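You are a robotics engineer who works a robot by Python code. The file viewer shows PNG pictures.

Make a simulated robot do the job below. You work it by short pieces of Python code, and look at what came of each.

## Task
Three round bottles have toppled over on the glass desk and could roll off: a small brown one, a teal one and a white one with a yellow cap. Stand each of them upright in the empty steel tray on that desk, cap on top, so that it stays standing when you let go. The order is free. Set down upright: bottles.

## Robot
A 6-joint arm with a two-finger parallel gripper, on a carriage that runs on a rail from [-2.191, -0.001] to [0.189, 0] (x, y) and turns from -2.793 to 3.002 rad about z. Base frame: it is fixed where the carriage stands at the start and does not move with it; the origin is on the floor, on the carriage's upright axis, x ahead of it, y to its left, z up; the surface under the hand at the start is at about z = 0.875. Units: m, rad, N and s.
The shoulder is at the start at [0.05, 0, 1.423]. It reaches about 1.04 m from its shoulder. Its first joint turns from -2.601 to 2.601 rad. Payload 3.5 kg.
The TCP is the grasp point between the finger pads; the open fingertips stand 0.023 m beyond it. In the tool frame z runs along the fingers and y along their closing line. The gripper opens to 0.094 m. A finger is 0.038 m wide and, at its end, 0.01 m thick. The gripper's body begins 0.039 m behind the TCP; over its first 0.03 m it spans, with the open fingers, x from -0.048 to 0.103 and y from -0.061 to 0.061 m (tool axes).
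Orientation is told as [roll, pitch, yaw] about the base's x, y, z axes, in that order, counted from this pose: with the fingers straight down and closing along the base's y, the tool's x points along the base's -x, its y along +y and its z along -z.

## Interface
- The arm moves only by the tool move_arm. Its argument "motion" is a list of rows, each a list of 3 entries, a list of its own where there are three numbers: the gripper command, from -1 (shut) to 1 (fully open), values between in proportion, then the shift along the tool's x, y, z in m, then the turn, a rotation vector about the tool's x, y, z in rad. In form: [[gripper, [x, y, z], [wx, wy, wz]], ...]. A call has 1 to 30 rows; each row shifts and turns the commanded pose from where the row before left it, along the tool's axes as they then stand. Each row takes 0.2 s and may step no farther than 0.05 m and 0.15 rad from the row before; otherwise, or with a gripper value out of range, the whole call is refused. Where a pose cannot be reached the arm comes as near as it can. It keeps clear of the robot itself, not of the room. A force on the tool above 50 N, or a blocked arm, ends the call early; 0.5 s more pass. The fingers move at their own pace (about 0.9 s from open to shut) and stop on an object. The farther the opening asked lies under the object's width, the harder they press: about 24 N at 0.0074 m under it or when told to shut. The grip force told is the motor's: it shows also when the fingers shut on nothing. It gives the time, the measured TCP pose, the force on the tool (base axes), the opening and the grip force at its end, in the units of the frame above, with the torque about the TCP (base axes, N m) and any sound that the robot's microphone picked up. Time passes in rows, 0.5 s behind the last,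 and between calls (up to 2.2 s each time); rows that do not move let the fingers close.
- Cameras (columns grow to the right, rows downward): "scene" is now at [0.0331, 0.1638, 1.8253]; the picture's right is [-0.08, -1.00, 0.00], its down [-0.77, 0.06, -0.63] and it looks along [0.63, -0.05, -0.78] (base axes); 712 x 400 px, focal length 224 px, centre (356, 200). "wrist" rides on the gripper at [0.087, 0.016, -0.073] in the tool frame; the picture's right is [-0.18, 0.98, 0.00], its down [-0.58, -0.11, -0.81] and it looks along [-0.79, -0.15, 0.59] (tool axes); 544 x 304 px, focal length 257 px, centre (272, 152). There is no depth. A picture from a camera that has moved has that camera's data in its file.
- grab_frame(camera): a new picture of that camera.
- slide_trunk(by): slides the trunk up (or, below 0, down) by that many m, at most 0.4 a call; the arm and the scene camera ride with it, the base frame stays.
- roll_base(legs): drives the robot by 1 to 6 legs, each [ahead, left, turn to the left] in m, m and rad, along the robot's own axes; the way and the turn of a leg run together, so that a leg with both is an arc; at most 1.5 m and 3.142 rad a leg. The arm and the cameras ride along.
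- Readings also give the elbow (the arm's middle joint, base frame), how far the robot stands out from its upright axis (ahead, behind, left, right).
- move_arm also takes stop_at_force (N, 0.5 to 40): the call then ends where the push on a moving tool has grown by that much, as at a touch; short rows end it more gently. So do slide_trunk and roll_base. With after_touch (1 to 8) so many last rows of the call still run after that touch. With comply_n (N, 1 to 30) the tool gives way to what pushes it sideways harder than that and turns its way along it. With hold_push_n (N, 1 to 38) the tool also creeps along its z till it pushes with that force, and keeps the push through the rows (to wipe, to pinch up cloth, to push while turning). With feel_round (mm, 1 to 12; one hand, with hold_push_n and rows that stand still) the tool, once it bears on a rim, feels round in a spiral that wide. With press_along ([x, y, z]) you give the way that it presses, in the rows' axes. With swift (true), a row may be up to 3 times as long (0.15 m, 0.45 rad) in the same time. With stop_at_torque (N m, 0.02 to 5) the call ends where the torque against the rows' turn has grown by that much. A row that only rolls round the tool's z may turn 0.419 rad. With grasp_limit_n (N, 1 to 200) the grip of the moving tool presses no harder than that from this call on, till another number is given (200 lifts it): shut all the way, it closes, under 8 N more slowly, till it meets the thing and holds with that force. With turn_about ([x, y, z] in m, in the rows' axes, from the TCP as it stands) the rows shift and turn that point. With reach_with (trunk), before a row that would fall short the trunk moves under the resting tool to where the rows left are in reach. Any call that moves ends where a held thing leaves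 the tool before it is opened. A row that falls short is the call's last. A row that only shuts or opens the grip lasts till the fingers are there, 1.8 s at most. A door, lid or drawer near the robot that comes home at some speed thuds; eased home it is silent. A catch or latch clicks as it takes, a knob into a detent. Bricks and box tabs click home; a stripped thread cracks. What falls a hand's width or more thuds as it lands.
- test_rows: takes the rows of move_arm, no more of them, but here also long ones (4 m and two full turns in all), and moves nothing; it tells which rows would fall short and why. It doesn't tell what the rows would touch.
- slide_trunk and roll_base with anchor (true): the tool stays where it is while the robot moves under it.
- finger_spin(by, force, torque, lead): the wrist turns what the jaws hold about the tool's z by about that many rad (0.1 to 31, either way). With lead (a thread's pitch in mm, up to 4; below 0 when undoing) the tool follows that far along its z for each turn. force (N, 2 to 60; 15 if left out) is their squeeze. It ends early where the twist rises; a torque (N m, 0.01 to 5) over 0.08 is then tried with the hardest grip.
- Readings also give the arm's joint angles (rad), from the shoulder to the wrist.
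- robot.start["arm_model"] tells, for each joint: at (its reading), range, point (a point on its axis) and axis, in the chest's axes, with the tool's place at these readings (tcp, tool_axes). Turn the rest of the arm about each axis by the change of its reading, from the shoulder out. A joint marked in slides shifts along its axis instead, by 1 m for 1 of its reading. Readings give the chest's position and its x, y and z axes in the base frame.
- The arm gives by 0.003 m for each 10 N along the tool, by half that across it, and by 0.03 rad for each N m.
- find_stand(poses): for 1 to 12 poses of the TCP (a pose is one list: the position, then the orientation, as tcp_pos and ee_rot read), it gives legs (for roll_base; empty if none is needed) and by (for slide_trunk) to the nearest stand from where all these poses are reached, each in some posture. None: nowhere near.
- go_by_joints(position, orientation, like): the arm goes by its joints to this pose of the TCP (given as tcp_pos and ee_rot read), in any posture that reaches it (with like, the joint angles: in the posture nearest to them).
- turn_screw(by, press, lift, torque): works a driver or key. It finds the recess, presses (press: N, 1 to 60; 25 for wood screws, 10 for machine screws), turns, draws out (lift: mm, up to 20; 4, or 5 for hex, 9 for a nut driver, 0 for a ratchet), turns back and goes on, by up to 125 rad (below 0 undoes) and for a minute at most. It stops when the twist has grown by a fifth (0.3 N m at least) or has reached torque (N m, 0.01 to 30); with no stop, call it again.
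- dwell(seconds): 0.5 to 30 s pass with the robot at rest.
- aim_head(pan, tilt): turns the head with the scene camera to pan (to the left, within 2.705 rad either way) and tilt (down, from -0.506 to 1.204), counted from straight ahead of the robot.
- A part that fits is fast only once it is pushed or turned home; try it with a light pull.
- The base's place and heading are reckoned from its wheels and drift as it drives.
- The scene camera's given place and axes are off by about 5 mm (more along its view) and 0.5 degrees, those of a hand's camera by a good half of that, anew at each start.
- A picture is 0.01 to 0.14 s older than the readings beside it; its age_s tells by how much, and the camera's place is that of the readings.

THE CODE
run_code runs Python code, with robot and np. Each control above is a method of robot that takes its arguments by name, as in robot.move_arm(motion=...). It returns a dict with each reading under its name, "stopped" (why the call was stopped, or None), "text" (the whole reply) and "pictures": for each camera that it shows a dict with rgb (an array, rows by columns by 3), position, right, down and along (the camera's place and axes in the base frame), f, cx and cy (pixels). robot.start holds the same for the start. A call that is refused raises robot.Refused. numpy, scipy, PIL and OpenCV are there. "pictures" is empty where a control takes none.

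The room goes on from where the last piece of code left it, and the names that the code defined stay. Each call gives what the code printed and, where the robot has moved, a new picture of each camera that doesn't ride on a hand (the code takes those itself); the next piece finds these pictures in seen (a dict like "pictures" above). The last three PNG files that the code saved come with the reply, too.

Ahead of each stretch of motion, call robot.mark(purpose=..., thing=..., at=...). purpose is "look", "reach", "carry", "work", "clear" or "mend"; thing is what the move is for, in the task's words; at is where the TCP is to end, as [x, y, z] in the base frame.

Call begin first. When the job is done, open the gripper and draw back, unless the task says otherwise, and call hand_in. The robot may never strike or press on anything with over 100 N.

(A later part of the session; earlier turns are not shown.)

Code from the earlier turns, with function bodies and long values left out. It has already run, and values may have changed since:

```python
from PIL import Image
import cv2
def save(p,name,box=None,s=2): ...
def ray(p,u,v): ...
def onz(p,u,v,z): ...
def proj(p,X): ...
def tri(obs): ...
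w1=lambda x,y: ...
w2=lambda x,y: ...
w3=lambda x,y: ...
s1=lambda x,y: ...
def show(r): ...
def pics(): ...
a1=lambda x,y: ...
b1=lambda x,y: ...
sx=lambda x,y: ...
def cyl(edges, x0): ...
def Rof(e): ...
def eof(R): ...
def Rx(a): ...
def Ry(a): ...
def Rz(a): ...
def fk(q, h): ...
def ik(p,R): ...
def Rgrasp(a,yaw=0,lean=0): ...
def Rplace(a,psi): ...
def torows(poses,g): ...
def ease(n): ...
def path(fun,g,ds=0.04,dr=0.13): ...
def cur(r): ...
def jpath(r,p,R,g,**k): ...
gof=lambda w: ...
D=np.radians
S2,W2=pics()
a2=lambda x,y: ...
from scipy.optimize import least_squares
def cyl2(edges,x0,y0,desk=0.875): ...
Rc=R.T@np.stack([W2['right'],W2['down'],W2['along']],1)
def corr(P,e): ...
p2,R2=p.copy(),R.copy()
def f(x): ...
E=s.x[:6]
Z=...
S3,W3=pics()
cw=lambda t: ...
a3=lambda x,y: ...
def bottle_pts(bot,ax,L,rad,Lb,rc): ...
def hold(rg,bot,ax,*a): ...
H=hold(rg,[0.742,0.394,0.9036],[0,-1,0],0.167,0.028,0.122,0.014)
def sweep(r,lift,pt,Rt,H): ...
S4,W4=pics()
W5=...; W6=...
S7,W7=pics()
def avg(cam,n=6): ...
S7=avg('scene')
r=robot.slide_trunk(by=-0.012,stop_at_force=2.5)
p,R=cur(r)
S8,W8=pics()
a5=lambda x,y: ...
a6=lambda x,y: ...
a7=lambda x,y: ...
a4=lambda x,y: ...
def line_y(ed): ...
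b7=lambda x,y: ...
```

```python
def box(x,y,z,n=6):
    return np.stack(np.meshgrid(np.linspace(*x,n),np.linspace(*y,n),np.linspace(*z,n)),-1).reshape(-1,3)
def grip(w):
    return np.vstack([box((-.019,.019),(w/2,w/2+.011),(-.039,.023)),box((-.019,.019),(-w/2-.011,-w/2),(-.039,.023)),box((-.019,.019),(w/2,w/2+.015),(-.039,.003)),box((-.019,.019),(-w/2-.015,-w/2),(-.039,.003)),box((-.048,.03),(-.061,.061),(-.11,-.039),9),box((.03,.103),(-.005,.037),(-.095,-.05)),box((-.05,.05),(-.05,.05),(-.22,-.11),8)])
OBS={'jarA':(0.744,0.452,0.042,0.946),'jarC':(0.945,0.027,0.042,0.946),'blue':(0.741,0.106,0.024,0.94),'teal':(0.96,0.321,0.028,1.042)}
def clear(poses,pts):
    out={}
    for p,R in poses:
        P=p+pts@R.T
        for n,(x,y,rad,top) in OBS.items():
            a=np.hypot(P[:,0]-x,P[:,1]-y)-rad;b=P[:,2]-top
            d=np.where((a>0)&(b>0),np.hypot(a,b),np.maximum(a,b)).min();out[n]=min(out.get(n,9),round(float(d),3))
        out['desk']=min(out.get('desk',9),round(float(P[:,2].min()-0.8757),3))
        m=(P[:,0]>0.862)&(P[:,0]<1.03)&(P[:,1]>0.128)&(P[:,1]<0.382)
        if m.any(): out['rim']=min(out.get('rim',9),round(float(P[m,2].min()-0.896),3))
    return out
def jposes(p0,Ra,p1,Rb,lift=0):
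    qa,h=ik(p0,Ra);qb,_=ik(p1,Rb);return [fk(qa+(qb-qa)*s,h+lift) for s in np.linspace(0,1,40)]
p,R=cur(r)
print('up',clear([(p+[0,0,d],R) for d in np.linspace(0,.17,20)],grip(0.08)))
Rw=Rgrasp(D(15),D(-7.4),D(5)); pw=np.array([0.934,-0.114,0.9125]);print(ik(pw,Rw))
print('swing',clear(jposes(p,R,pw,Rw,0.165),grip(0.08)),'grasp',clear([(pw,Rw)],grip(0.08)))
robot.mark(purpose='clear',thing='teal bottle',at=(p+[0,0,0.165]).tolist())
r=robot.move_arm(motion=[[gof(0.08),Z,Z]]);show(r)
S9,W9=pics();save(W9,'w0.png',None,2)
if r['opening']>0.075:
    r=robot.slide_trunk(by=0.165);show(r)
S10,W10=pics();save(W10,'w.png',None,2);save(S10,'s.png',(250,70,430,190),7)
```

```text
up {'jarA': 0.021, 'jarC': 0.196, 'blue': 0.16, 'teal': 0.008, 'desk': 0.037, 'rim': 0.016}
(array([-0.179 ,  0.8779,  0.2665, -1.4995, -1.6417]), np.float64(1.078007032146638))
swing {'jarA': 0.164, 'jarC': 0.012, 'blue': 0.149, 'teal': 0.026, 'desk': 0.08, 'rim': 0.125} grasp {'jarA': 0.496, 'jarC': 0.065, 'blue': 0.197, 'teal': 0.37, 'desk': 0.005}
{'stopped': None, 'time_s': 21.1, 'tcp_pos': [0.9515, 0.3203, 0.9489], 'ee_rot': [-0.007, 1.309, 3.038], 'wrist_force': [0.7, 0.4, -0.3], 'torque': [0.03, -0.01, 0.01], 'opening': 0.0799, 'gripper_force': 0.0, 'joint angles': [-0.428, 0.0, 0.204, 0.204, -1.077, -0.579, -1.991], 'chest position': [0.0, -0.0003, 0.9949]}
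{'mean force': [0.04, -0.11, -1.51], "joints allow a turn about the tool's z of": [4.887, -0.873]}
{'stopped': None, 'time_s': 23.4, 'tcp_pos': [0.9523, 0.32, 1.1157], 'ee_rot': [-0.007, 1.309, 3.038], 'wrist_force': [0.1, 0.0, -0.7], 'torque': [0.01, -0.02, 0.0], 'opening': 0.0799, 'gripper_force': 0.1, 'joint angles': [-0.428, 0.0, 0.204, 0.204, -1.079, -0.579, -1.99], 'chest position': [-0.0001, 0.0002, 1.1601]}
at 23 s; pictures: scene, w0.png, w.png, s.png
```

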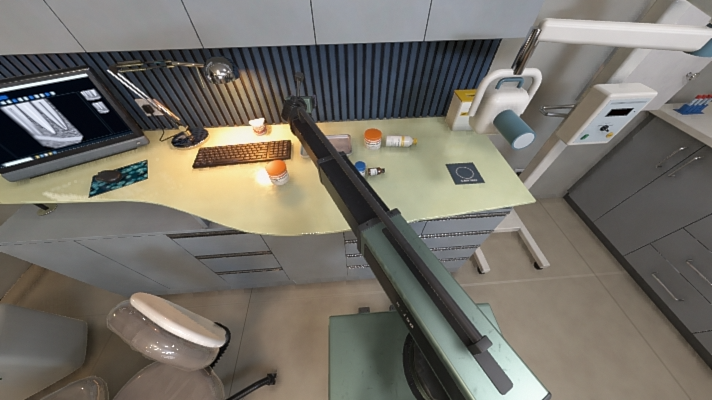

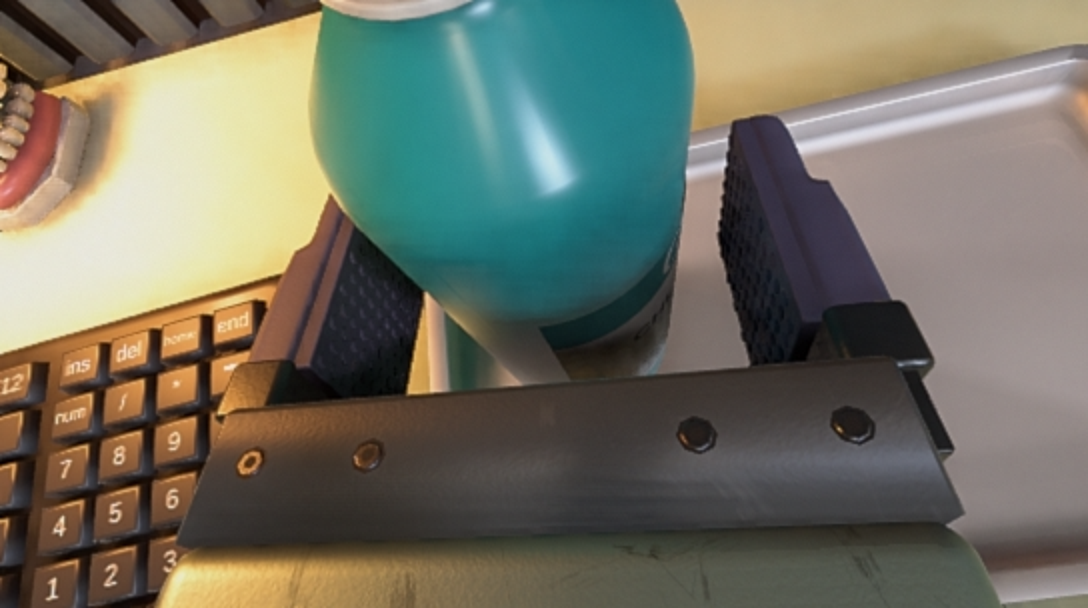

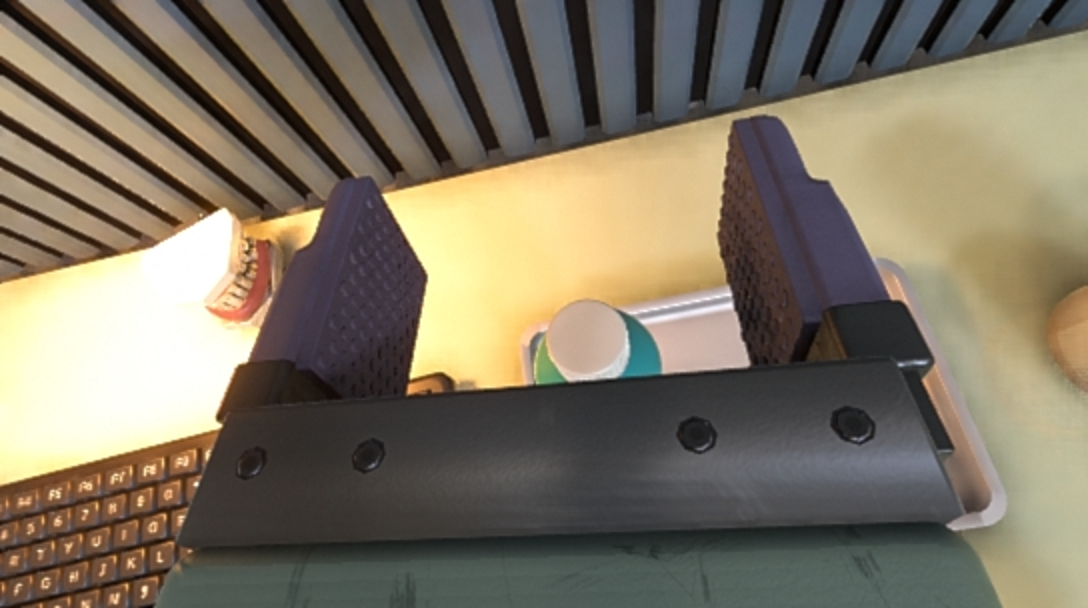

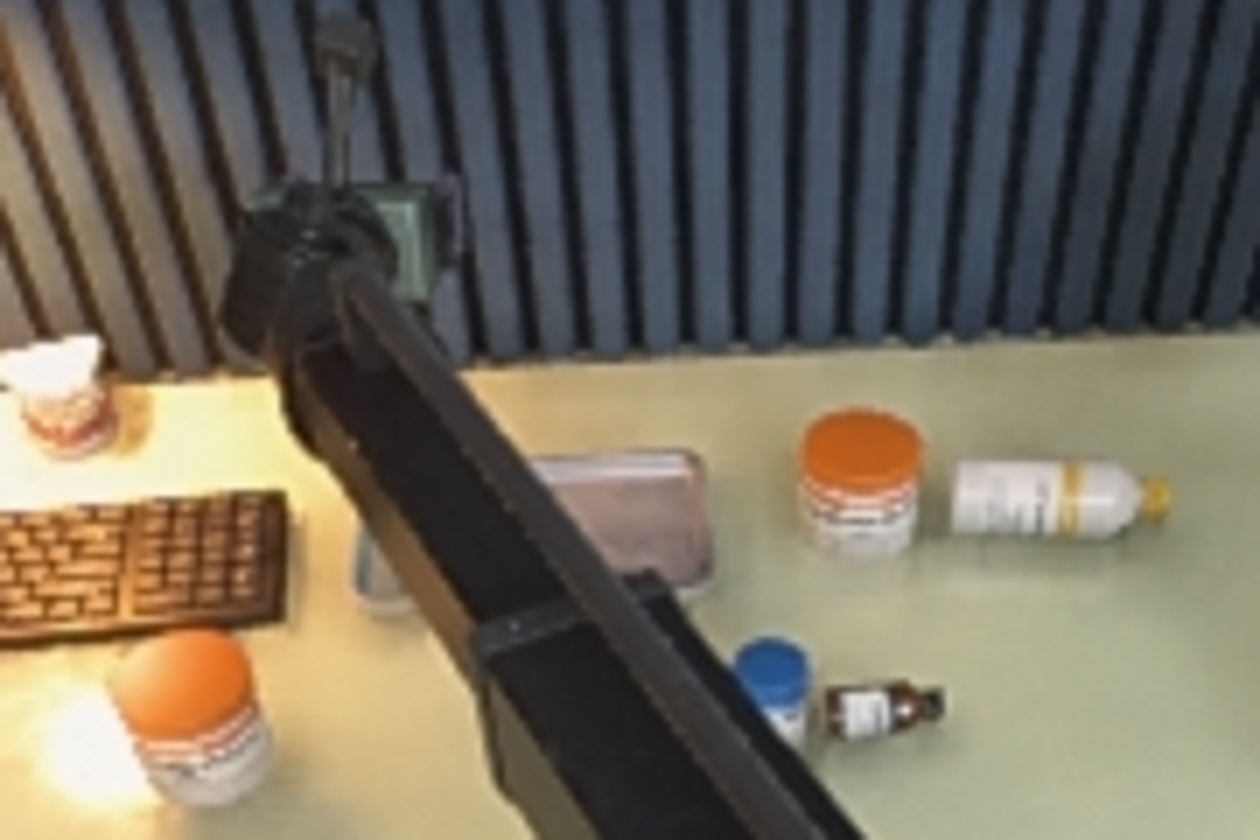

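```python
def jfun(p0,Ra,p1,Rb,lift=0,kh=0,kr=0,ko=0,bulge=0):
    qa,h=ik(p0,Ra);qb,_=ik(p1,Rb);k=np.array([kh,kr,ko,ko,ko])
    return lambda s:fk(qa+(qb-qa)*(s+k*s*(1-s))+np.array([0,bulge,0,0,0])*4*s*(1-s),h+lift)
samp=lambda f:[f(s) for s in np.linspace(0,1,60)]
p,R=cur(r)
F=jfun(p,R,pw,Rw,kh=0.6,kr=-0.6,ko=-0.5)
c=clear(samp(F),grip(0.08));print(c)
rows=path(F,gof(0.08),ds=0.045,dr=0.14);t=robot.test_rows(motion=rows)['text'];print(len(rows),t)
if 'every row' in t and min(c.values())>0.025:
    robot.mark(purpose='reach',thing='white bottle with a yellow cap',at=pw.tolist())
    r=robot.move_arm(motion=rows);show(r)
    S11,W11=pics();save(W11,'w.png',None,2.5);save(S11,'s.png',(280,70,520,190),6)
```

```text
{'jarA': 0.166, 'jarC': 0.074, 'blue': 0.169, 'teal': 0.035, 'desk': 0.082, 'rim': 0.162}
23 would fall short: row 22 (row 22: joint 2, 3 at its end (1 is at the shoulder); short by 0.004 m and 0.07 rad; no clear posture reaches the last pose from here; with reach_with the robot looks for a place from which the rows are in reach)
at 23 s; pictures: scene
```

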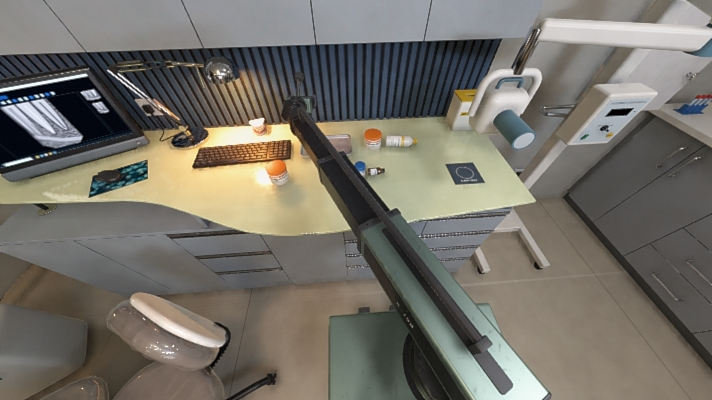

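```python
for lean in (6,8,10,12,14,16):
    Rw=Rgrasp(D(15),D(-7.4),D(lean))
    F=jfun(p,R,pw,Rw,kh=0.5,kr=-0.3,ko=-0.3)
    rows=path(F,gof(0.08),ds=0.045,dr=0.14);print(lean,ik(pw,Rw)[0][1],len(rows),robot.test_rows(motion=rows)['text'],clear([(pw,Rw)],grip(0.07))['desk'])
print(robot.find_stand(poses=[list(pw)+list(eof(Rgrasp(D(15),D(-7.4),0)))])['text'])
```

```text
6 0.8750462050723467 22 every row is in reach 0.005
8 0.8692976048267714 22 every row is in reach 0.004
10 0.8635772355700445 22 every row is in reach 0.002
12 0.8578920669997533 22 every row is in reach 0.001
14 0.8522490255642166 22 every row is in reach -0.001
16 0.8466549860118047 22 every row is in reach -0.002
legs: None
by: None
at 23 s; pictures: scene
```

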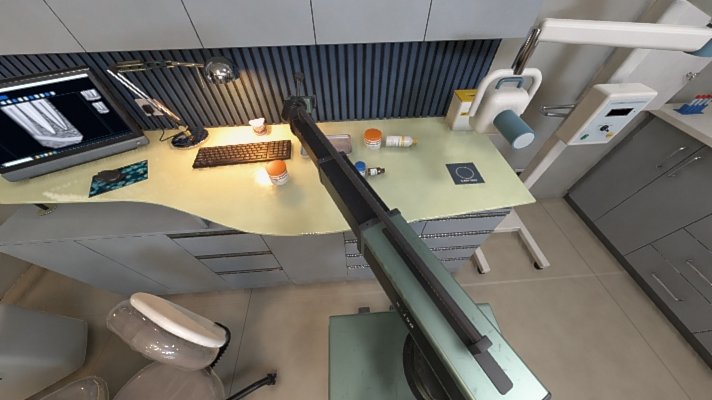

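```python
pw=np.array([0.932,-0.114,0.914]);Rw=Rgrasp(D(15),D(-7.4),D(8))
F=jfun(p,R,pw,Rw,kh=0.5,kr=-0.3,ko=-0.3)
c=clear(samp(F),grip(0.08));print(c)
rows=path(F,gof(0.075),ds=0.045,dr=0.14);t=robot.test_rows(motion=rows)['text'];print(len(rows),t)
if 'every row' in t and min(c.values())>0.025:
    robot.mark(purpose='reach',thing='white bottle with a yellow cap',at=pw.tolist())
    r=robot.move_arm(motion=rows);show(r)
    S11,W11=pics();save(W11,'w.png',None,2.5);save(S11,'s.png',(280,70,520,190),6)
```

```text
{'jarA': 0.166, 'jarC': 0.055, 'blue': 0.164, 'teal': 0.034, 'desk': 0.082, 'rim': 0.155}
22 every row is in reach
{'stopped': None, 'time_s': 28.3, 'tcp_pos': [0.934, -0.1133, 0.9946], 'ee_rot': [-0.145, -0.261, 1.478], 'wrist_force': [0.3, 0.3, 0.3], 'torque': [-0.02, 0.0, -0.02], 'opening': 0.075, 'gripper_force': 0.0, 'joint angles': [0.178, 0.0, 0.234, 0.234, 0.272, -1.449, -1.655], 'chest position': [-0.0001, 0.0002, 1.1601]}
{"joints allow a turn about the tool's z of": [4.538, -1.222]}
at 28 s; pictures: scene, w.png, s.png
```

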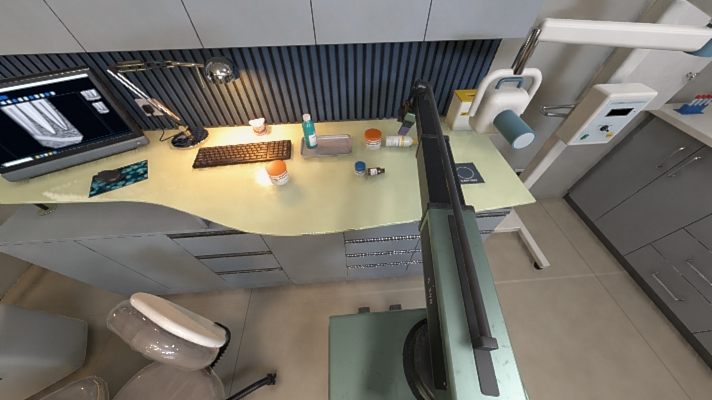

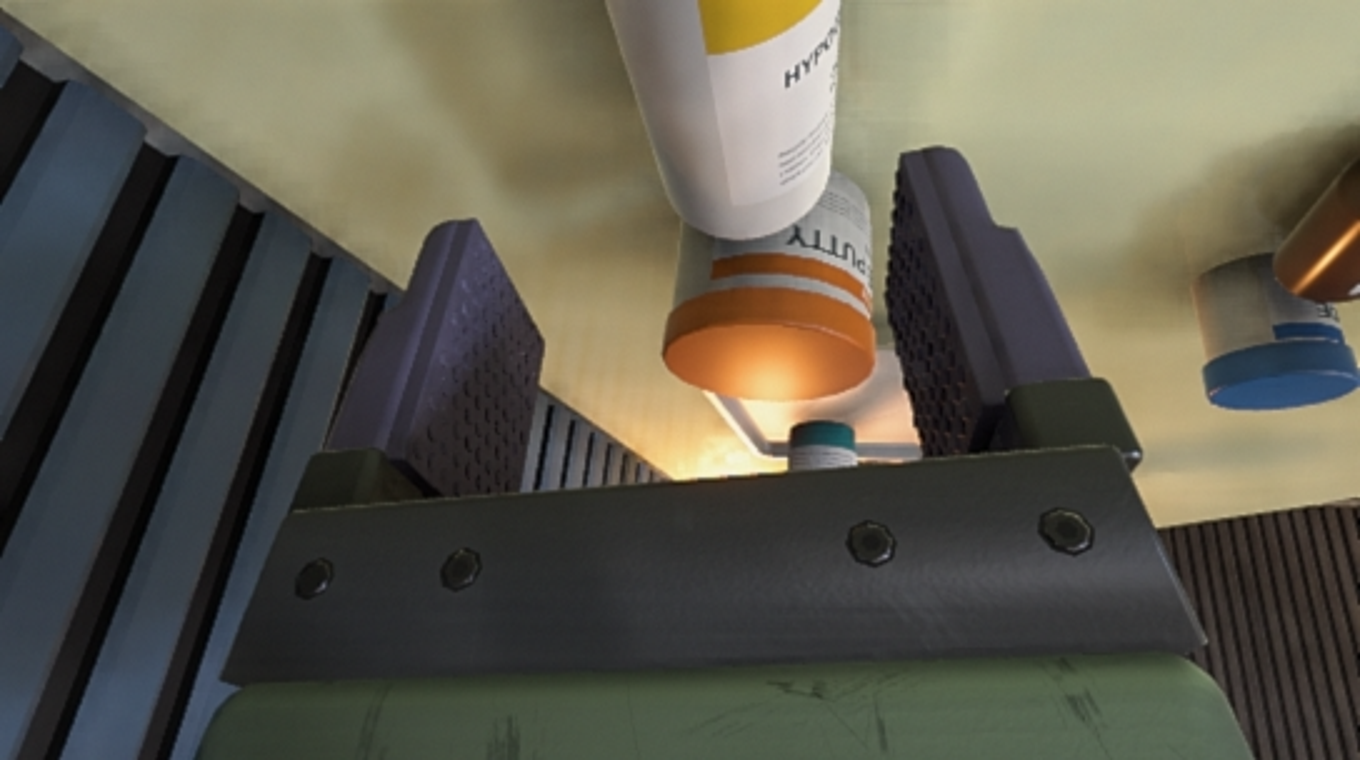

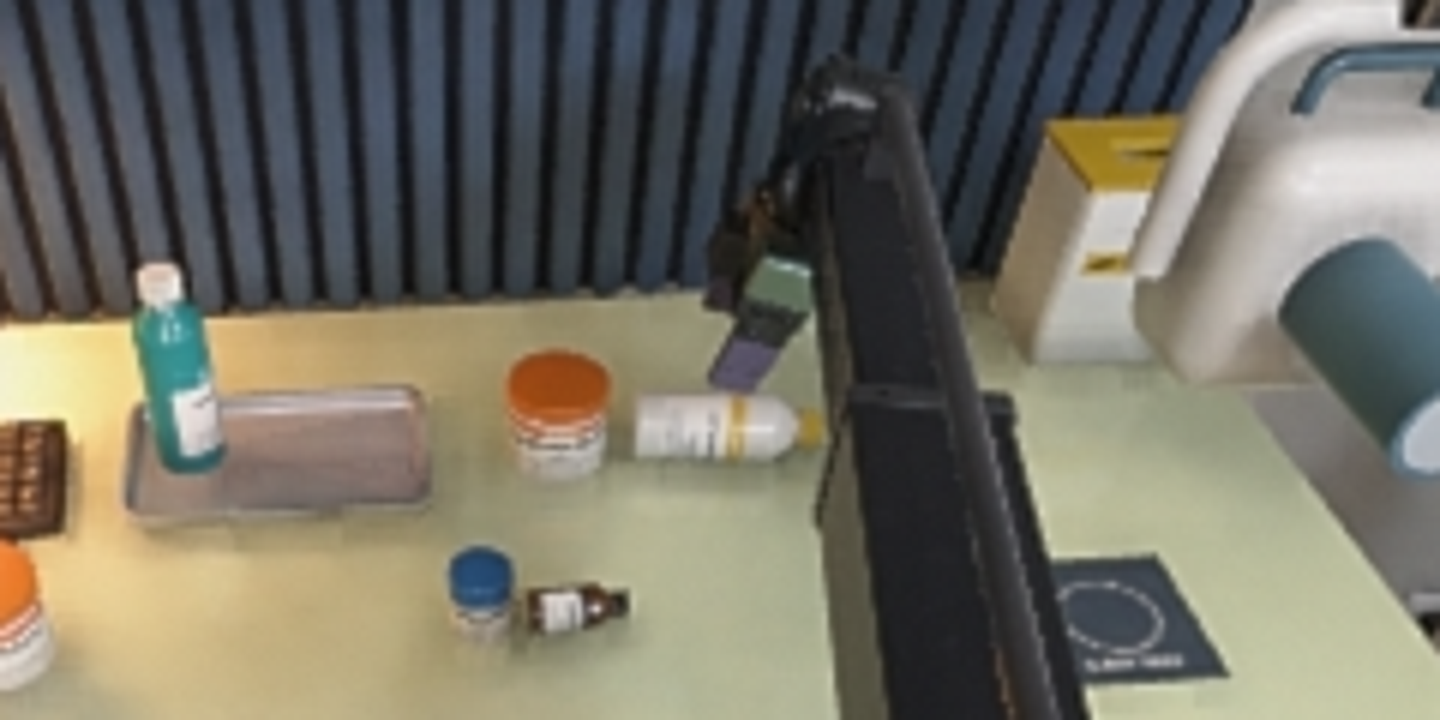

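```python
a11=lambda x,y:cw((W11,x/2.5,y/2.5))
q,res=cyl2([a11(607,3),a11(666,190),a11(841,3),a11(831,165)],[0.935,0.13,0.025],-0.114,desk=0.8757);print(q,res)
print('bottom',onz(*a11(750,239),0.8757+2*q[2]))
print('jarC',tri([a11(768,363),cw(w1(530,1000))]),'blue',tri([a11(1285,389),cw(w1(552,370))]))
print('teal base',onz(*a11(822,421),0.878))
print('brown',cyl2([cw(t) for t in [w1(215,250),w1(250,383),w1(395,207),w1(430,345)]]+[a11(1282,247),a11(1355,163)],[0.74,0,0.016],0.03,desk=0.8757))
p,R=cur(r);print(p,R)
```

```text
[0.9349 0.1317 0.0269] [ 0. -0.  0. -0.]
bottom [ 0.9405 -0.05    0.9294]
jarC (array([0.9485, 0.0248, 0.9403]), [array([-0.4,  0.3]), array([-0.1, -0.2])]) blue (array([0.7451, 0.1025, 0.9281]), [array([-2.7,  1.1]), array([-1. , -1.1])])
teal base [0.9568 0.3028 0.878 ]
brown (array([ 0.7428, -0.0452,  0.0152]), array([-0.0006,  0.0003, -0.0002,  0.0004, -0.0009, -0.0007]))
[ 0.934  -0.1133  0.9946] [[-0.0895 -0.9818  0.1675]
 [-0.962   0.1288  0.2409]
 [-0.258  -0.1396 -0.956 ]]
at 28 s; pictures: none, as the robot has not moved
```

```python
r=robot.slide_trunk(by=-0.0805);show(r)
if r['stopped'] is None and np.linalg.norm(r['wrist_force'])<3:
    r=robot.move_arm(motion=[[-1,Z,Z]]);show(r);rg=r
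    S12,W12=pics();save(W12,'w0.png',None,2)
    p,R=cur(rg);rad=rg['opening']/2+0.0004
    ax=np.cross(R[:,1],[0,0,1]);ax/=np.linalg.norm(ax);ax*=-np.sign(ax[1])
    dn=np.cross(ax,R[:,1]);dn*=-np.sign(dn[2]);c0=p+dn*(0.8757+rad-p[2])/dn[2]
    H=hold(rg,c0-ax*0.066,ax,0.142,rad,0.105,0.014);print(H['bot'],H['ax'])
    a=np.arctan2(-H['ax'][2],H['ax'][0]);Rt=Rplace(a,D(-12));pt=np.array([0.965,0.192,0.878])-Rt@H['bot']
    F=jfun(p,R,pt,Rt,lift=0.105,kh=-0.5,kr=0.3,ko=0.3)
    print(ik(pt,Rt),'bottle',clear(samp(F),H['pts']),'hand',clear(samp(F),grip(0.052)),'place',clear([(pt+[0,0,d],Rt) for d in np.linspace(0,.2,20)],grip(0.076)))
    if 0.045<r['opening']<0.06:
        robot.mark(purpose='carry',thing='white bottle with a yellow cap',at=pt.tolist())
        r=robot.slide_trunk(by=0.105);show(r)
S13,W13=pics();save(W13,'w.png',None,2);save(S13,'s.png',(280,70,520,190),6)
```

```text
{'stopped': None, 'time_s': 29.7, 'tcp_pos': [0.9332, -0.1128, 0.9149], 'ee_rot': [-0.146, -0.261, 1.478], 'wrist_force': [0.2, 0.3, 1.0], 'torque': [-0.01, 0.02, -0.01], 'opening': 0.075, 'gripper_force': 0.1, 'joint angles': [0.178, 0.0, 0.234, 0.234, 0.272, -1.447, -1.655], 'chest position': [0.0, -0.0001, 1.0792]}
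{'stopped': None, 'time_s': 31.0, 'tcp_pos': [0.9333, -0.1127, 0.915], 'ee_rot': [-0.146, -0.262, 1.478], 'wrist_force': [-0.2, -0.5, 0.8], 'torque': [-0.02, -0.02, 0.02], 'opening': 0.0535, 'gripper_force': 24.1, 'joint angles': [0.178, 0.0, 0.234, 0.234, 0.272, -1.447, -1.655], 'chest position': [0.0, -0.0001, 1.0793]}
{'mean force': [0.11, -0.08, 0.16], "joints allow a turn about the tool's z of": [4.538, -1.222]}
[-0.0605 -0.      0.0291] [ 0.9652  0.     -0.2616]
(array([ 0.3   ,  0.7752, -1.0635, -0.5686, -2.0088]), np.float64(0.9889966500607876)) bottle {'jarA': 0.3, 'jarC': 0.047, 'blue': 0.217, 'teal': 0.081, 'desk': 0.087, 'rim': 0.161} hand {'jarA': 0.233, 'jarC': 0.092, 'blue': 0.182, 'teal': 0.075, 'desk': 0.109, 'rim': 0.195} place {'jarA': 0.12, 'jarC': 0.073, 'blue': 0.057, 'teal': 0.037, 'desk': 0.032, 'rim': 0.012}
{'stopped': None, 'time_s': 32.7, 'tcp_pos': [0.9335, -0.1127, 1.0197], 'ee_rot': [-0.146, -0.261, 1.478], 'wrist_force': [0.0, 0.4, -2.5], 'torque': [0.0, 0.04, -0.01], 'opening': 0.0535, 'gripper_force': 23.6, 'joint angles': [0.18, 0.0, 0.234, 0.234, 0.272, -1.447, -1.655], 'chest position': [0.0004, -0.0007, 1.1852]}
at 33 s; pictures: scene, w0.png, w.png, s.png
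```

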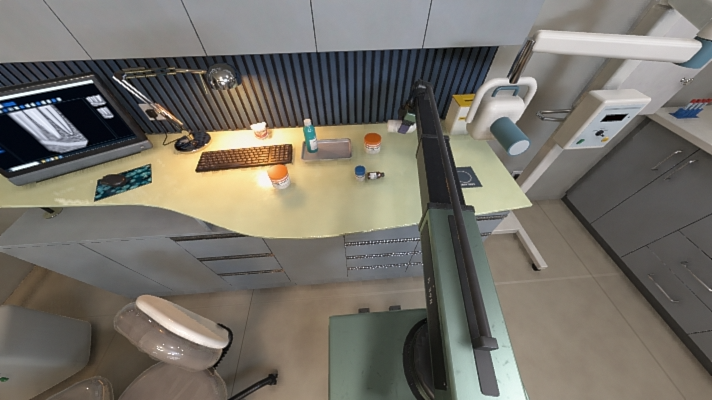

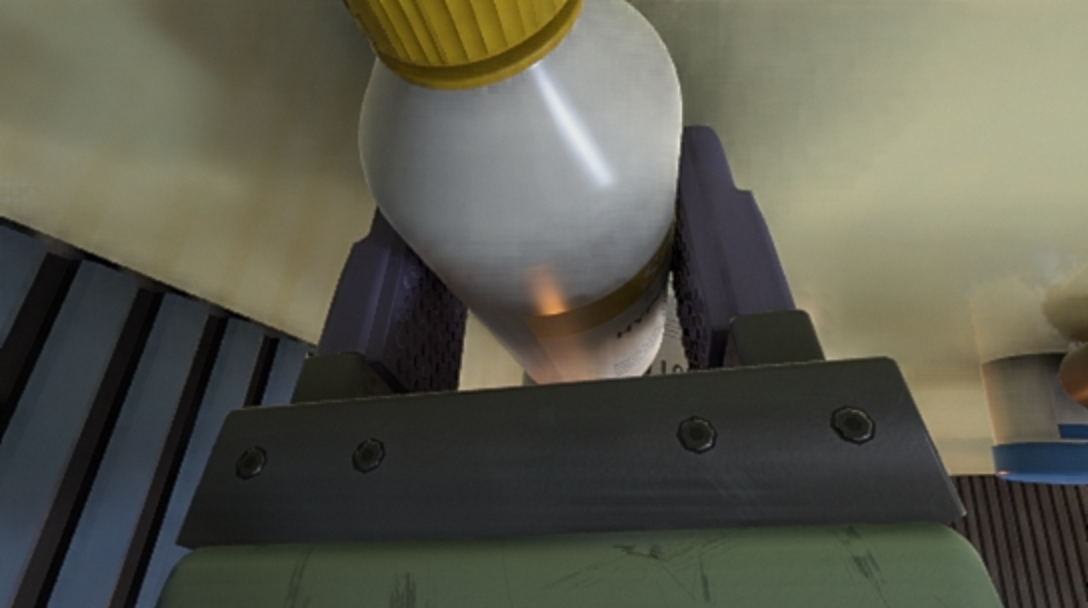

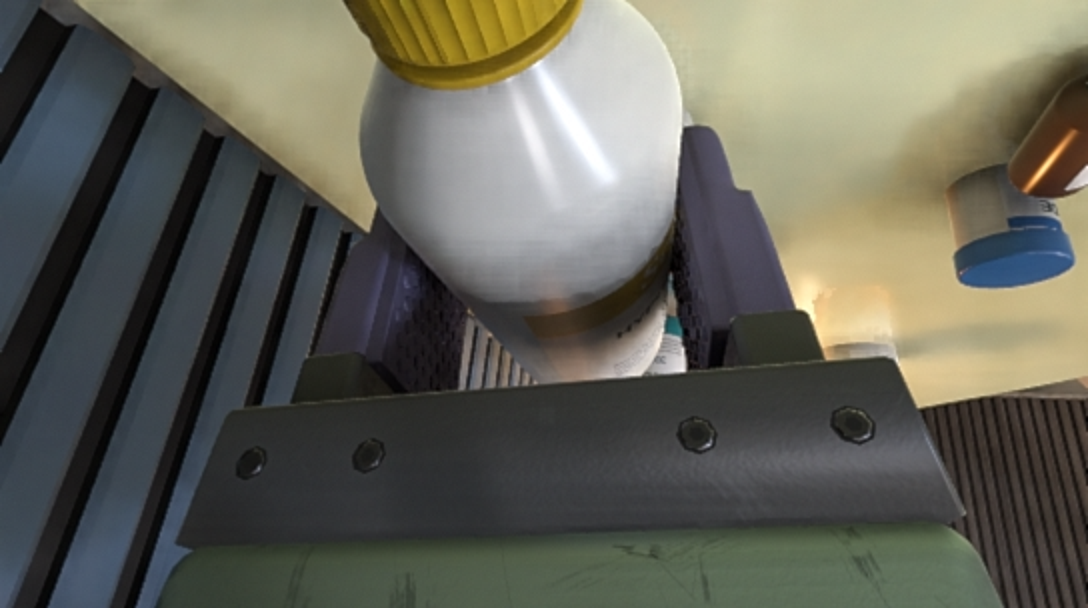

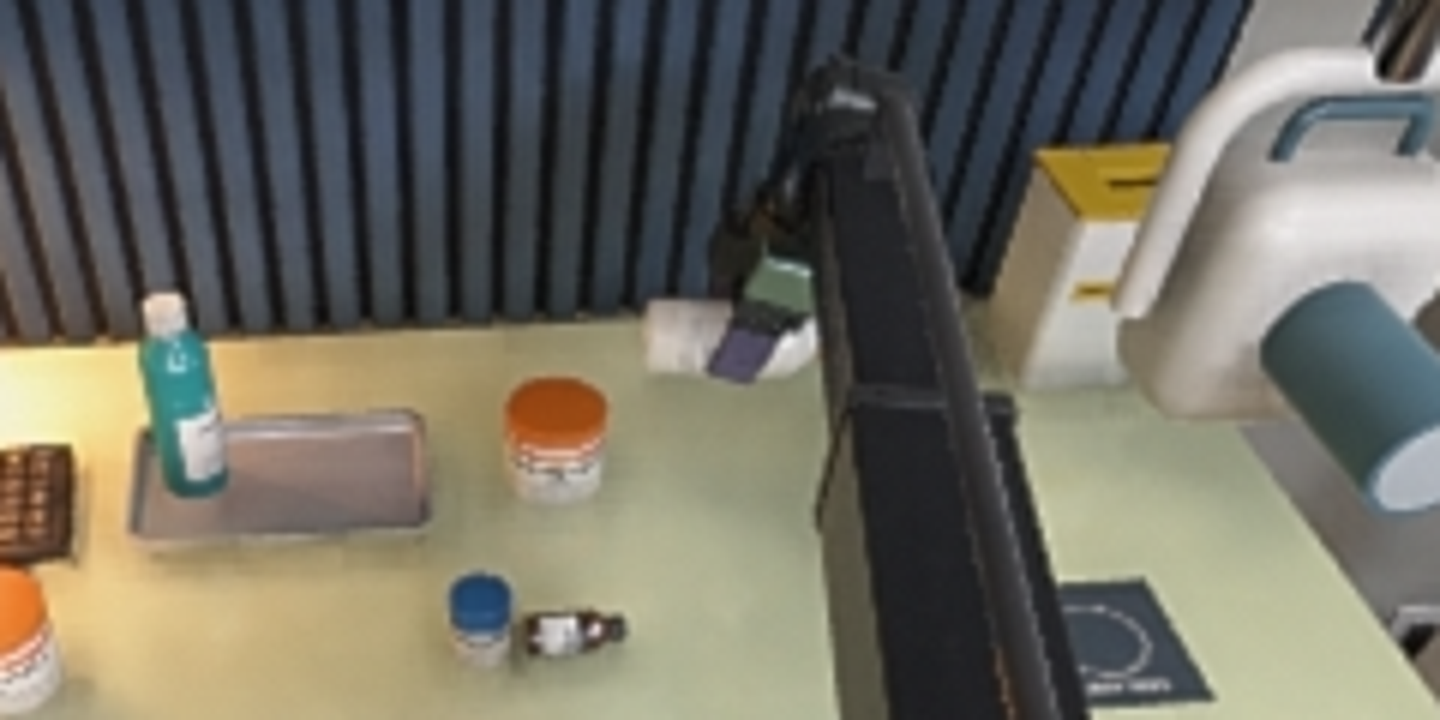

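```python
pt=np.array([0.97,0.191,0.878])-Rt@H['bot']
robot.mark(purpose='carry',thing='white bottle with a yellow cap',at=pt.tolist())
p,R=cur(r);F=jfun(p,R,pt,Rt,kh=-0.4,kr=0.3,ko=0.2);c=clear(samp(F),H['pts']);print(c)
rows=path(F,-1,ds=0.042,dr=0.135);t=robot.test_rows(motion=rows)['text'];print(len(rows),t)
if 'every row' in t and min(c.values())>0.03:
    r=robot.move_arm(motion=rows);show(r)
    S14,W14=pics()
    p,R=cur(r);b=p+R@H['bot'];print('axis',R@H['ax'],'bottom',b)
    if r['stopped'] is None and r['opening']>0.05 and np.hypot(b[0]-0.97,b[1]-0.191)<0.006:
        r=robot.slide_trunk(by=float(0.889-b[2]));show(r)
        p,R=cur(r);print('axis',R@H['ax'],'bottom',p+R@H['bot'])
    S15,W15=pics()
    save(S15,'s.png',(250,50,430,170),7); save(W14,'w0.png',None,2);save(W15,'w.png',None,2)
```

```text
{'jarA': 0.304, 'jarC': 0.044, 'blue': 0.215, 'teal': 0.082, 'desk': 0.087, 'rim': 0.157}
18 every row is in reach
{'stopped': None, 'time_s': 36.8, 'tcp_pos': [0.9573, 0.1914, 1.1394], 'ee_rot': [0.012, 1.303, 2.951], 'wrist_force': [-0.2, -1.7, -2.7], 'torque': [0.02, 0.03, 0.01], 'opening': 0.0535, 'gripper_force': 24.2, 'joint angles': [-0.293, 0.0, 0.188, 0.188, -1.051, -0.559, -2.026], 'chest position': [0.0002, 0.0002, 1.1848]}
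{"joints allow a turn about the tool's z of": [4.887, -0.873]}
axis [0.0037 0.0025 1.    ] bottom [0.9691 0.1888 1.0734]
{'stopped': None, 'time_s': 39.2, 'tcp_pos': [0.9569, 0.1932, 0.9543], 'ee_rot': [0.01, 1.307, 2.949], 'wrist_force': [0.2, 0.4, -2.1], 'torque': [0.03, 0.02, -0.05], 'opening': 0.0535, 'gripper_force': 23.9, 'joint angles': [-0.295, 0.0, 0.188, 0.188, -1.056, -0.559, -2.021], 'chest position': [-0.0005, -0.0002, 0.9997]}
axis [-0.0004  0.0027  1.    ] bottom [0.9689 0.1906 0.8883]
at 39 s; pictures: scene, s.png, w0.png, w.png
```

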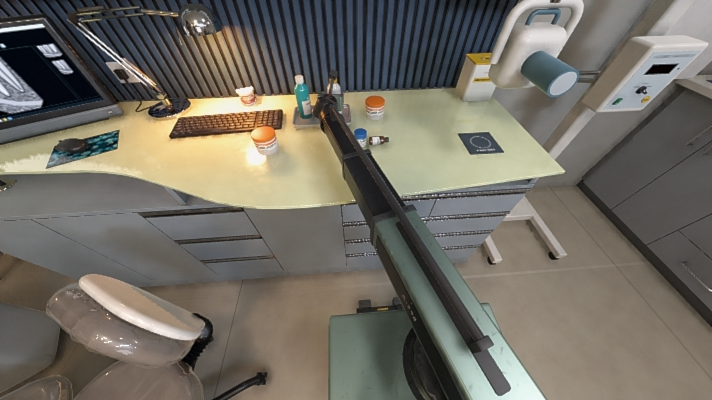

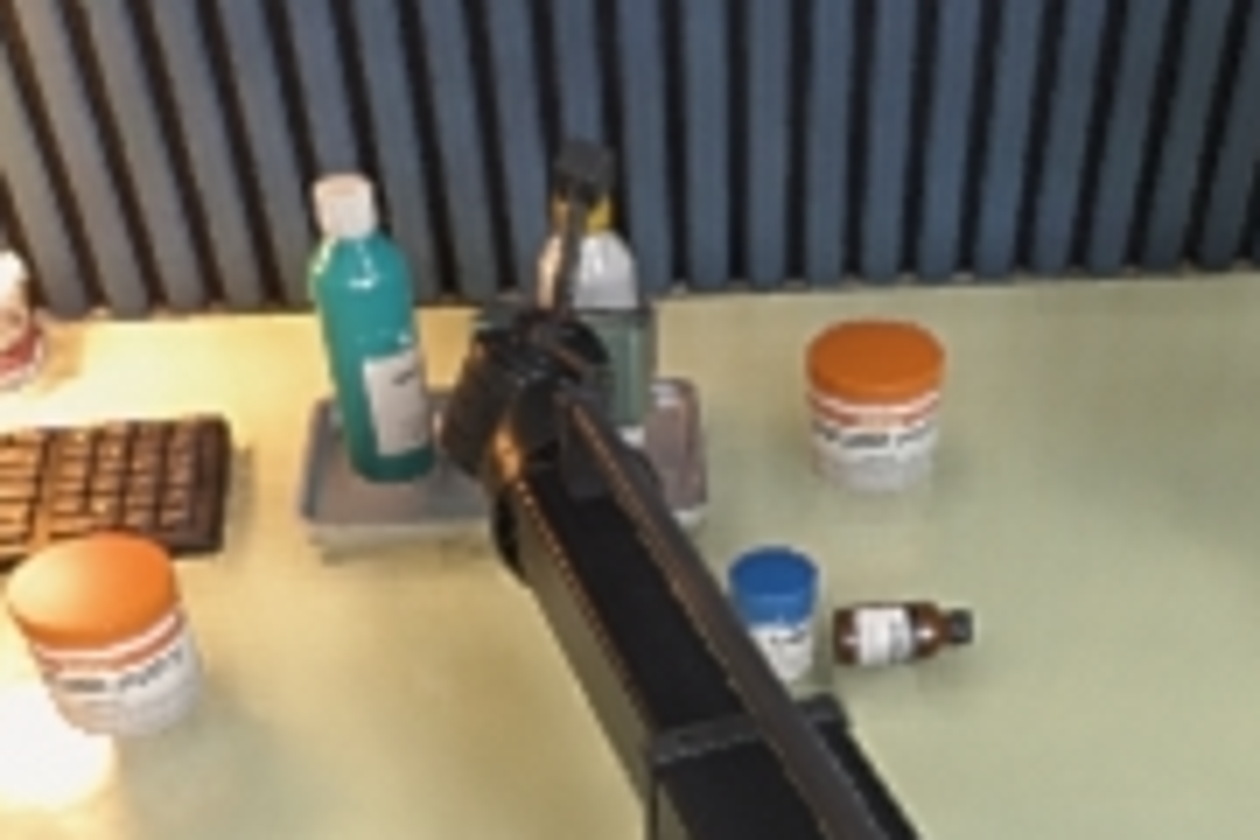

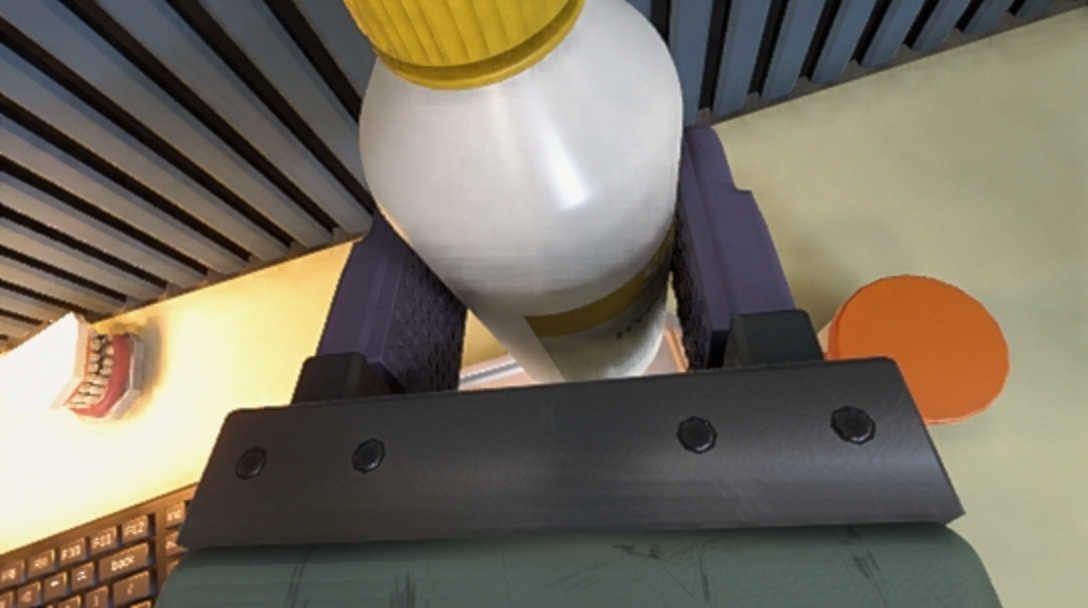

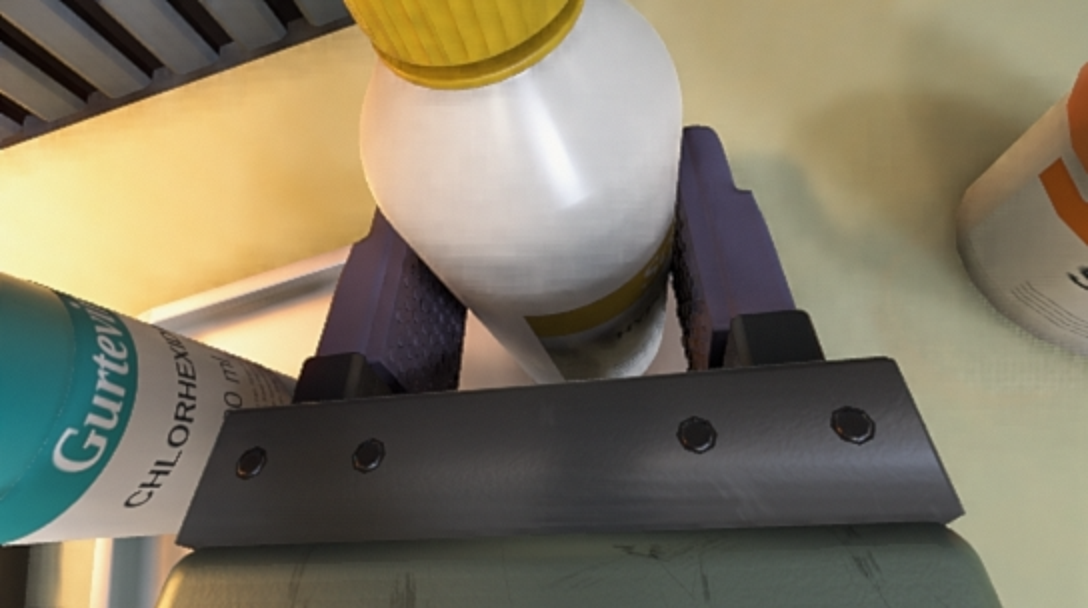

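```python
r=robot.slide_trunk(by=-0.02,stop_at_force=2.5);show(r)
p,R=cur(r);b=p+R@H['bot'];print('axis',R@H['ax'],'bottom',b)
S16,W16=pics();save(W16,'w.png',None,2)
OBS['white']=(b[0],b[1],0.027,1.022);OBS['blue']=(0.745,0.104,0.024,0.935);OBS['jarC']=(0.948,0.025,0.04,0.942)
a13=lambda x,y:cw((W13,x/2,y/2))
print('brown bottom',onz(*a13(1040,198),0.905),onz(*a11(1325,301),0.905),onz(*cw(w1(425,275)),0.891))
for adeg in (25,30,33):
  for g in (0.038,0.042):
    a=D(adeg);Rb=Rgrasp(a,D(2.5));zb=0.8757+0.023*np.cos(a)+0.019*np.sin(a)+0.003
    ax=np.array([0.044,-1,0]);ax/=np.linalg.norm(ax);bot=np.array([0.7412,0.069,0.891]);pb=bot+ax*g;pb[2]=zb
    Rt2=Rplace(a,D(-8));pt2=np.array([0.91,0.25,0.878])-Rt2@(Rb.T@(bot-pb))
    print(adeg,g,pb,clear([(pb,Rb)],grip(0.055)),'\n   ',ik(pt2,Rt2),clear([(pt2,Rt2)],grip(0.05)))
```

```text
{'stopped': 'the force on the tool changed by as much as was asked; the commanded pose is now the measured one', 'time_s': 40.5, 'tcp_pos': [0.9576, 0.1928, 0.9486], 'ee_rot': [0.01, 1.305, 2.949], 'wrist_force': [0.2, 0.2, -2.2], 'torque': [0.02, 0.0, 0.0], 'opening': 0.0535, 'gripper_force': 23.7, 'joint angles': [-0.295, 0.0, 0.19, 0.19, -1.054, -0.56, -2.021], 'chest position': [0.0003, 0.0007, 0.9947]}
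axis [0.0016 0.0024 1.    ] bottom [0.9695 0.1902 0.8826]
brown bottom [0.7445 0.0659 0.905 ] [0.7424 0.0644 0.905 ] [0.7415 0.0695 0.891 ]
25 0.038 [0.7429 0.031  0.9076] {'jarA': 0.352, 'jarC': 0.104, 'blue': 0.027, 'teal': 0.276, 'white': 0.184, 'desk': 0.003} 
    (array([ 0.3784,  0.7417, -0.8154, -0.6642, -2.2088]), np.float64(0.9886903388435341)) {'jarA': 0.085, 'jarC': 0.15, 'blue': 0.083, 'teal': 0.021, 'white': 0.03, 'desk': 0.013, 'rim': -0.007}
25 0.042 [0.743  0.027  0.9076] {'jarA': 0.356, 'jarC': 0.104, 'blue': 0.031, 'teal': 0.28, 'white': 0.187, 'desk': 0.003} 
    (array([ 0.3784,  0.7417, -0.8154, -0.6642, -2.2088]), np.float64(0.9926903386144955)) {'jarA': 0.085, 'jarC': 0.15, 'blue': 0.083, 'teal': 0.021, 'white': 0.03, 'desk': 0.017, 'rim': -0.003}
30 0.038 [0.7429 0.031  0.9081] {'jarA': 0.351, 'jarC': 0.104, 'blue': 0.026, 'teal': 0.28, 'white': 0.187, 'desk': 0.003} 
    (array([ 0.3742,  0.7472, -0.7052, -0.7164, -2.2958]), np.float64(1.0019999978241338)) {'jarA': 0.086, 'jarC': 0.15, 'blue': 0.083, 'teal': 0.021, 'white': 0.03, 'desk': 0.012, 'rim': -0.008}
30 0.042 [0.743  0.027  0.9081] {'jarA': 0.355, 'jarC': 0.104, 'blue': 0.03, 'teal': 0.284, 'white': 0.19, 'desk': 0.003} 
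    (array([ 0.3742,  0.7472, -0.7052, -0.7164, -2.2958]), np.float64(1.0059999975950953)) {'jarA': 0.086, 'jarC': 0.15, 'blue': 0.083, 'teal': 0.021, 'white': 0.03, 'desk': 0.016, 'rim': -0.004}
33 0.038 [0.7429 0.031  0.9083] {'jarA': 0.35, 'jarC': 0.104, 'blue': 0.026, 'teal': 0.283, 'white': 0.189, 'desk': 0.003} 
    (array([ 0.3712,  0.7512, -0.6454, -0.7501, -2.3418]), np.float64(1.0096779118467185)) {'jarA': 0.087, 'jarC': 0.149, 'blue': 0.083, 'teal': 0.021, 'white': 0.03, 'desk': 0.012, 'rim': -0.008}
33 0.042 [0.743  0.027  0.9083] {'jarA': 0.354, 'jarC': 0.104, 'blue': 0.029, 'teal': 0.286, 'white': 0.191, 'desk': 0.003} 
    (array([ 0.3712,  0.7512, -0.6454, -0.7501, -2.3418]), np.float64(1.01367791161768)) {'jarA': 0.087, 'jarC': 0.149, 'blue': 0.083, 'teal': 0.021, 'white': 0.03, 'desk': 0.016, 'rim': -0.004}
at 40 s; pictures: scene, w.png
```

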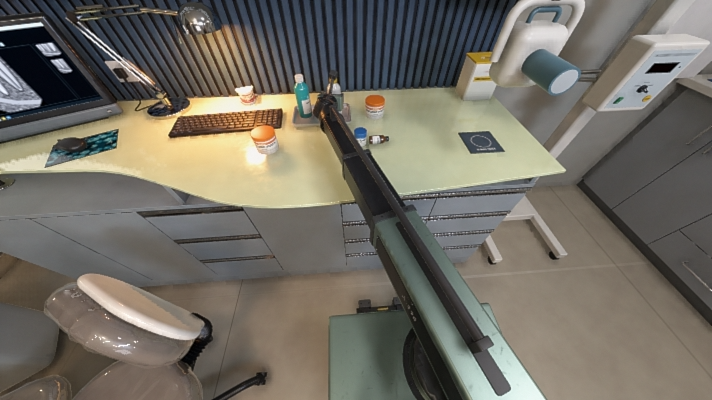

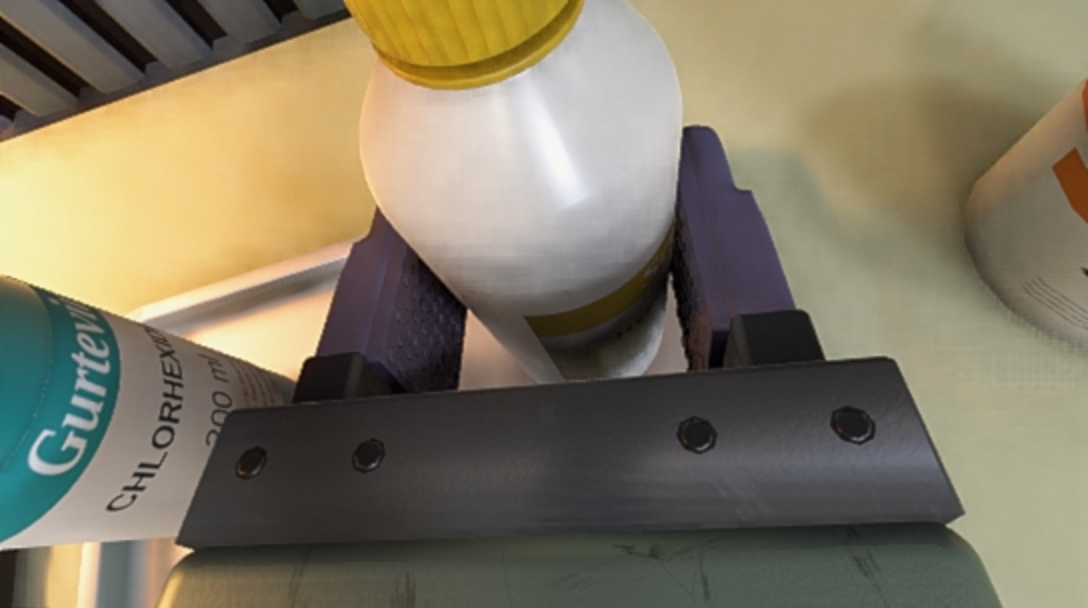

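```python
def overlay(W,H,g0,gs,rad,boxx=(290,140,360,200),s=12):
    c=corr(W,E);C=np.stack([W['right'],W['down'],W['along']],1);T=C@Rc.T
    p=W['position']-T@(R2.T@(W2['position']-p2))
    im=np.array(Image.fromarray(W['rgb']).crop(boxx).resize(((boxx[2]-boxx[0])*s,(boxx[3]-boxx[1])*s),Image.BICUBIC))
    for g,col in zip(gs,[(255,0,0),(0,255,0),(0,0,255)]):
        ax=H['ax'];u=np.array([0,1.,0]);v=np.cross(ax,u);t=np.linspace(0,6.28,150)[:,None]
        P=H['bot']-ax*(g-g0)+rad*(np.cos(t)*u+np.sin(t)*v)
        for uv in (proj(c,p+P@T.T)-boxx[:2])*s: cv2.circle(im,tuple(int(k) for k in uv),2,col,-1)
    return im
Ht=dict(bot=np.array([-0.0723,0,0.0277]),ax=np.array([0.9661,0,-0.258]))
Image.fromarray(np.hstack([overlay(W14,H,0.066,[0.058,0.064,0.071],0.027),overlay(W5,Ht,0.077,[0.058,0.064,0.071],0.0278)])).save('o.png')
b13=lambda x,y:(S13,280+x/6,70+y/6)
print(onz(*b13(644,335),1.008),onz(*b13(708,376),0.995),onz(*b13(752,383),0.987))
print('teal base vs floor',onz(*a11(822,421),0.878),onz(*a11(822,421),0.880))
```

```text
[ 0.9217 -0.0507  1.008 ] [ 0.8843 -0.0943  0.995 ] [ 0.8842 -0.1292  0.987 ]
teal base vs floor [0.9568 0.3028 0.878 ] [0.9561 0.2964 0.88  ]
at 40 s; pictures: o.png
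```

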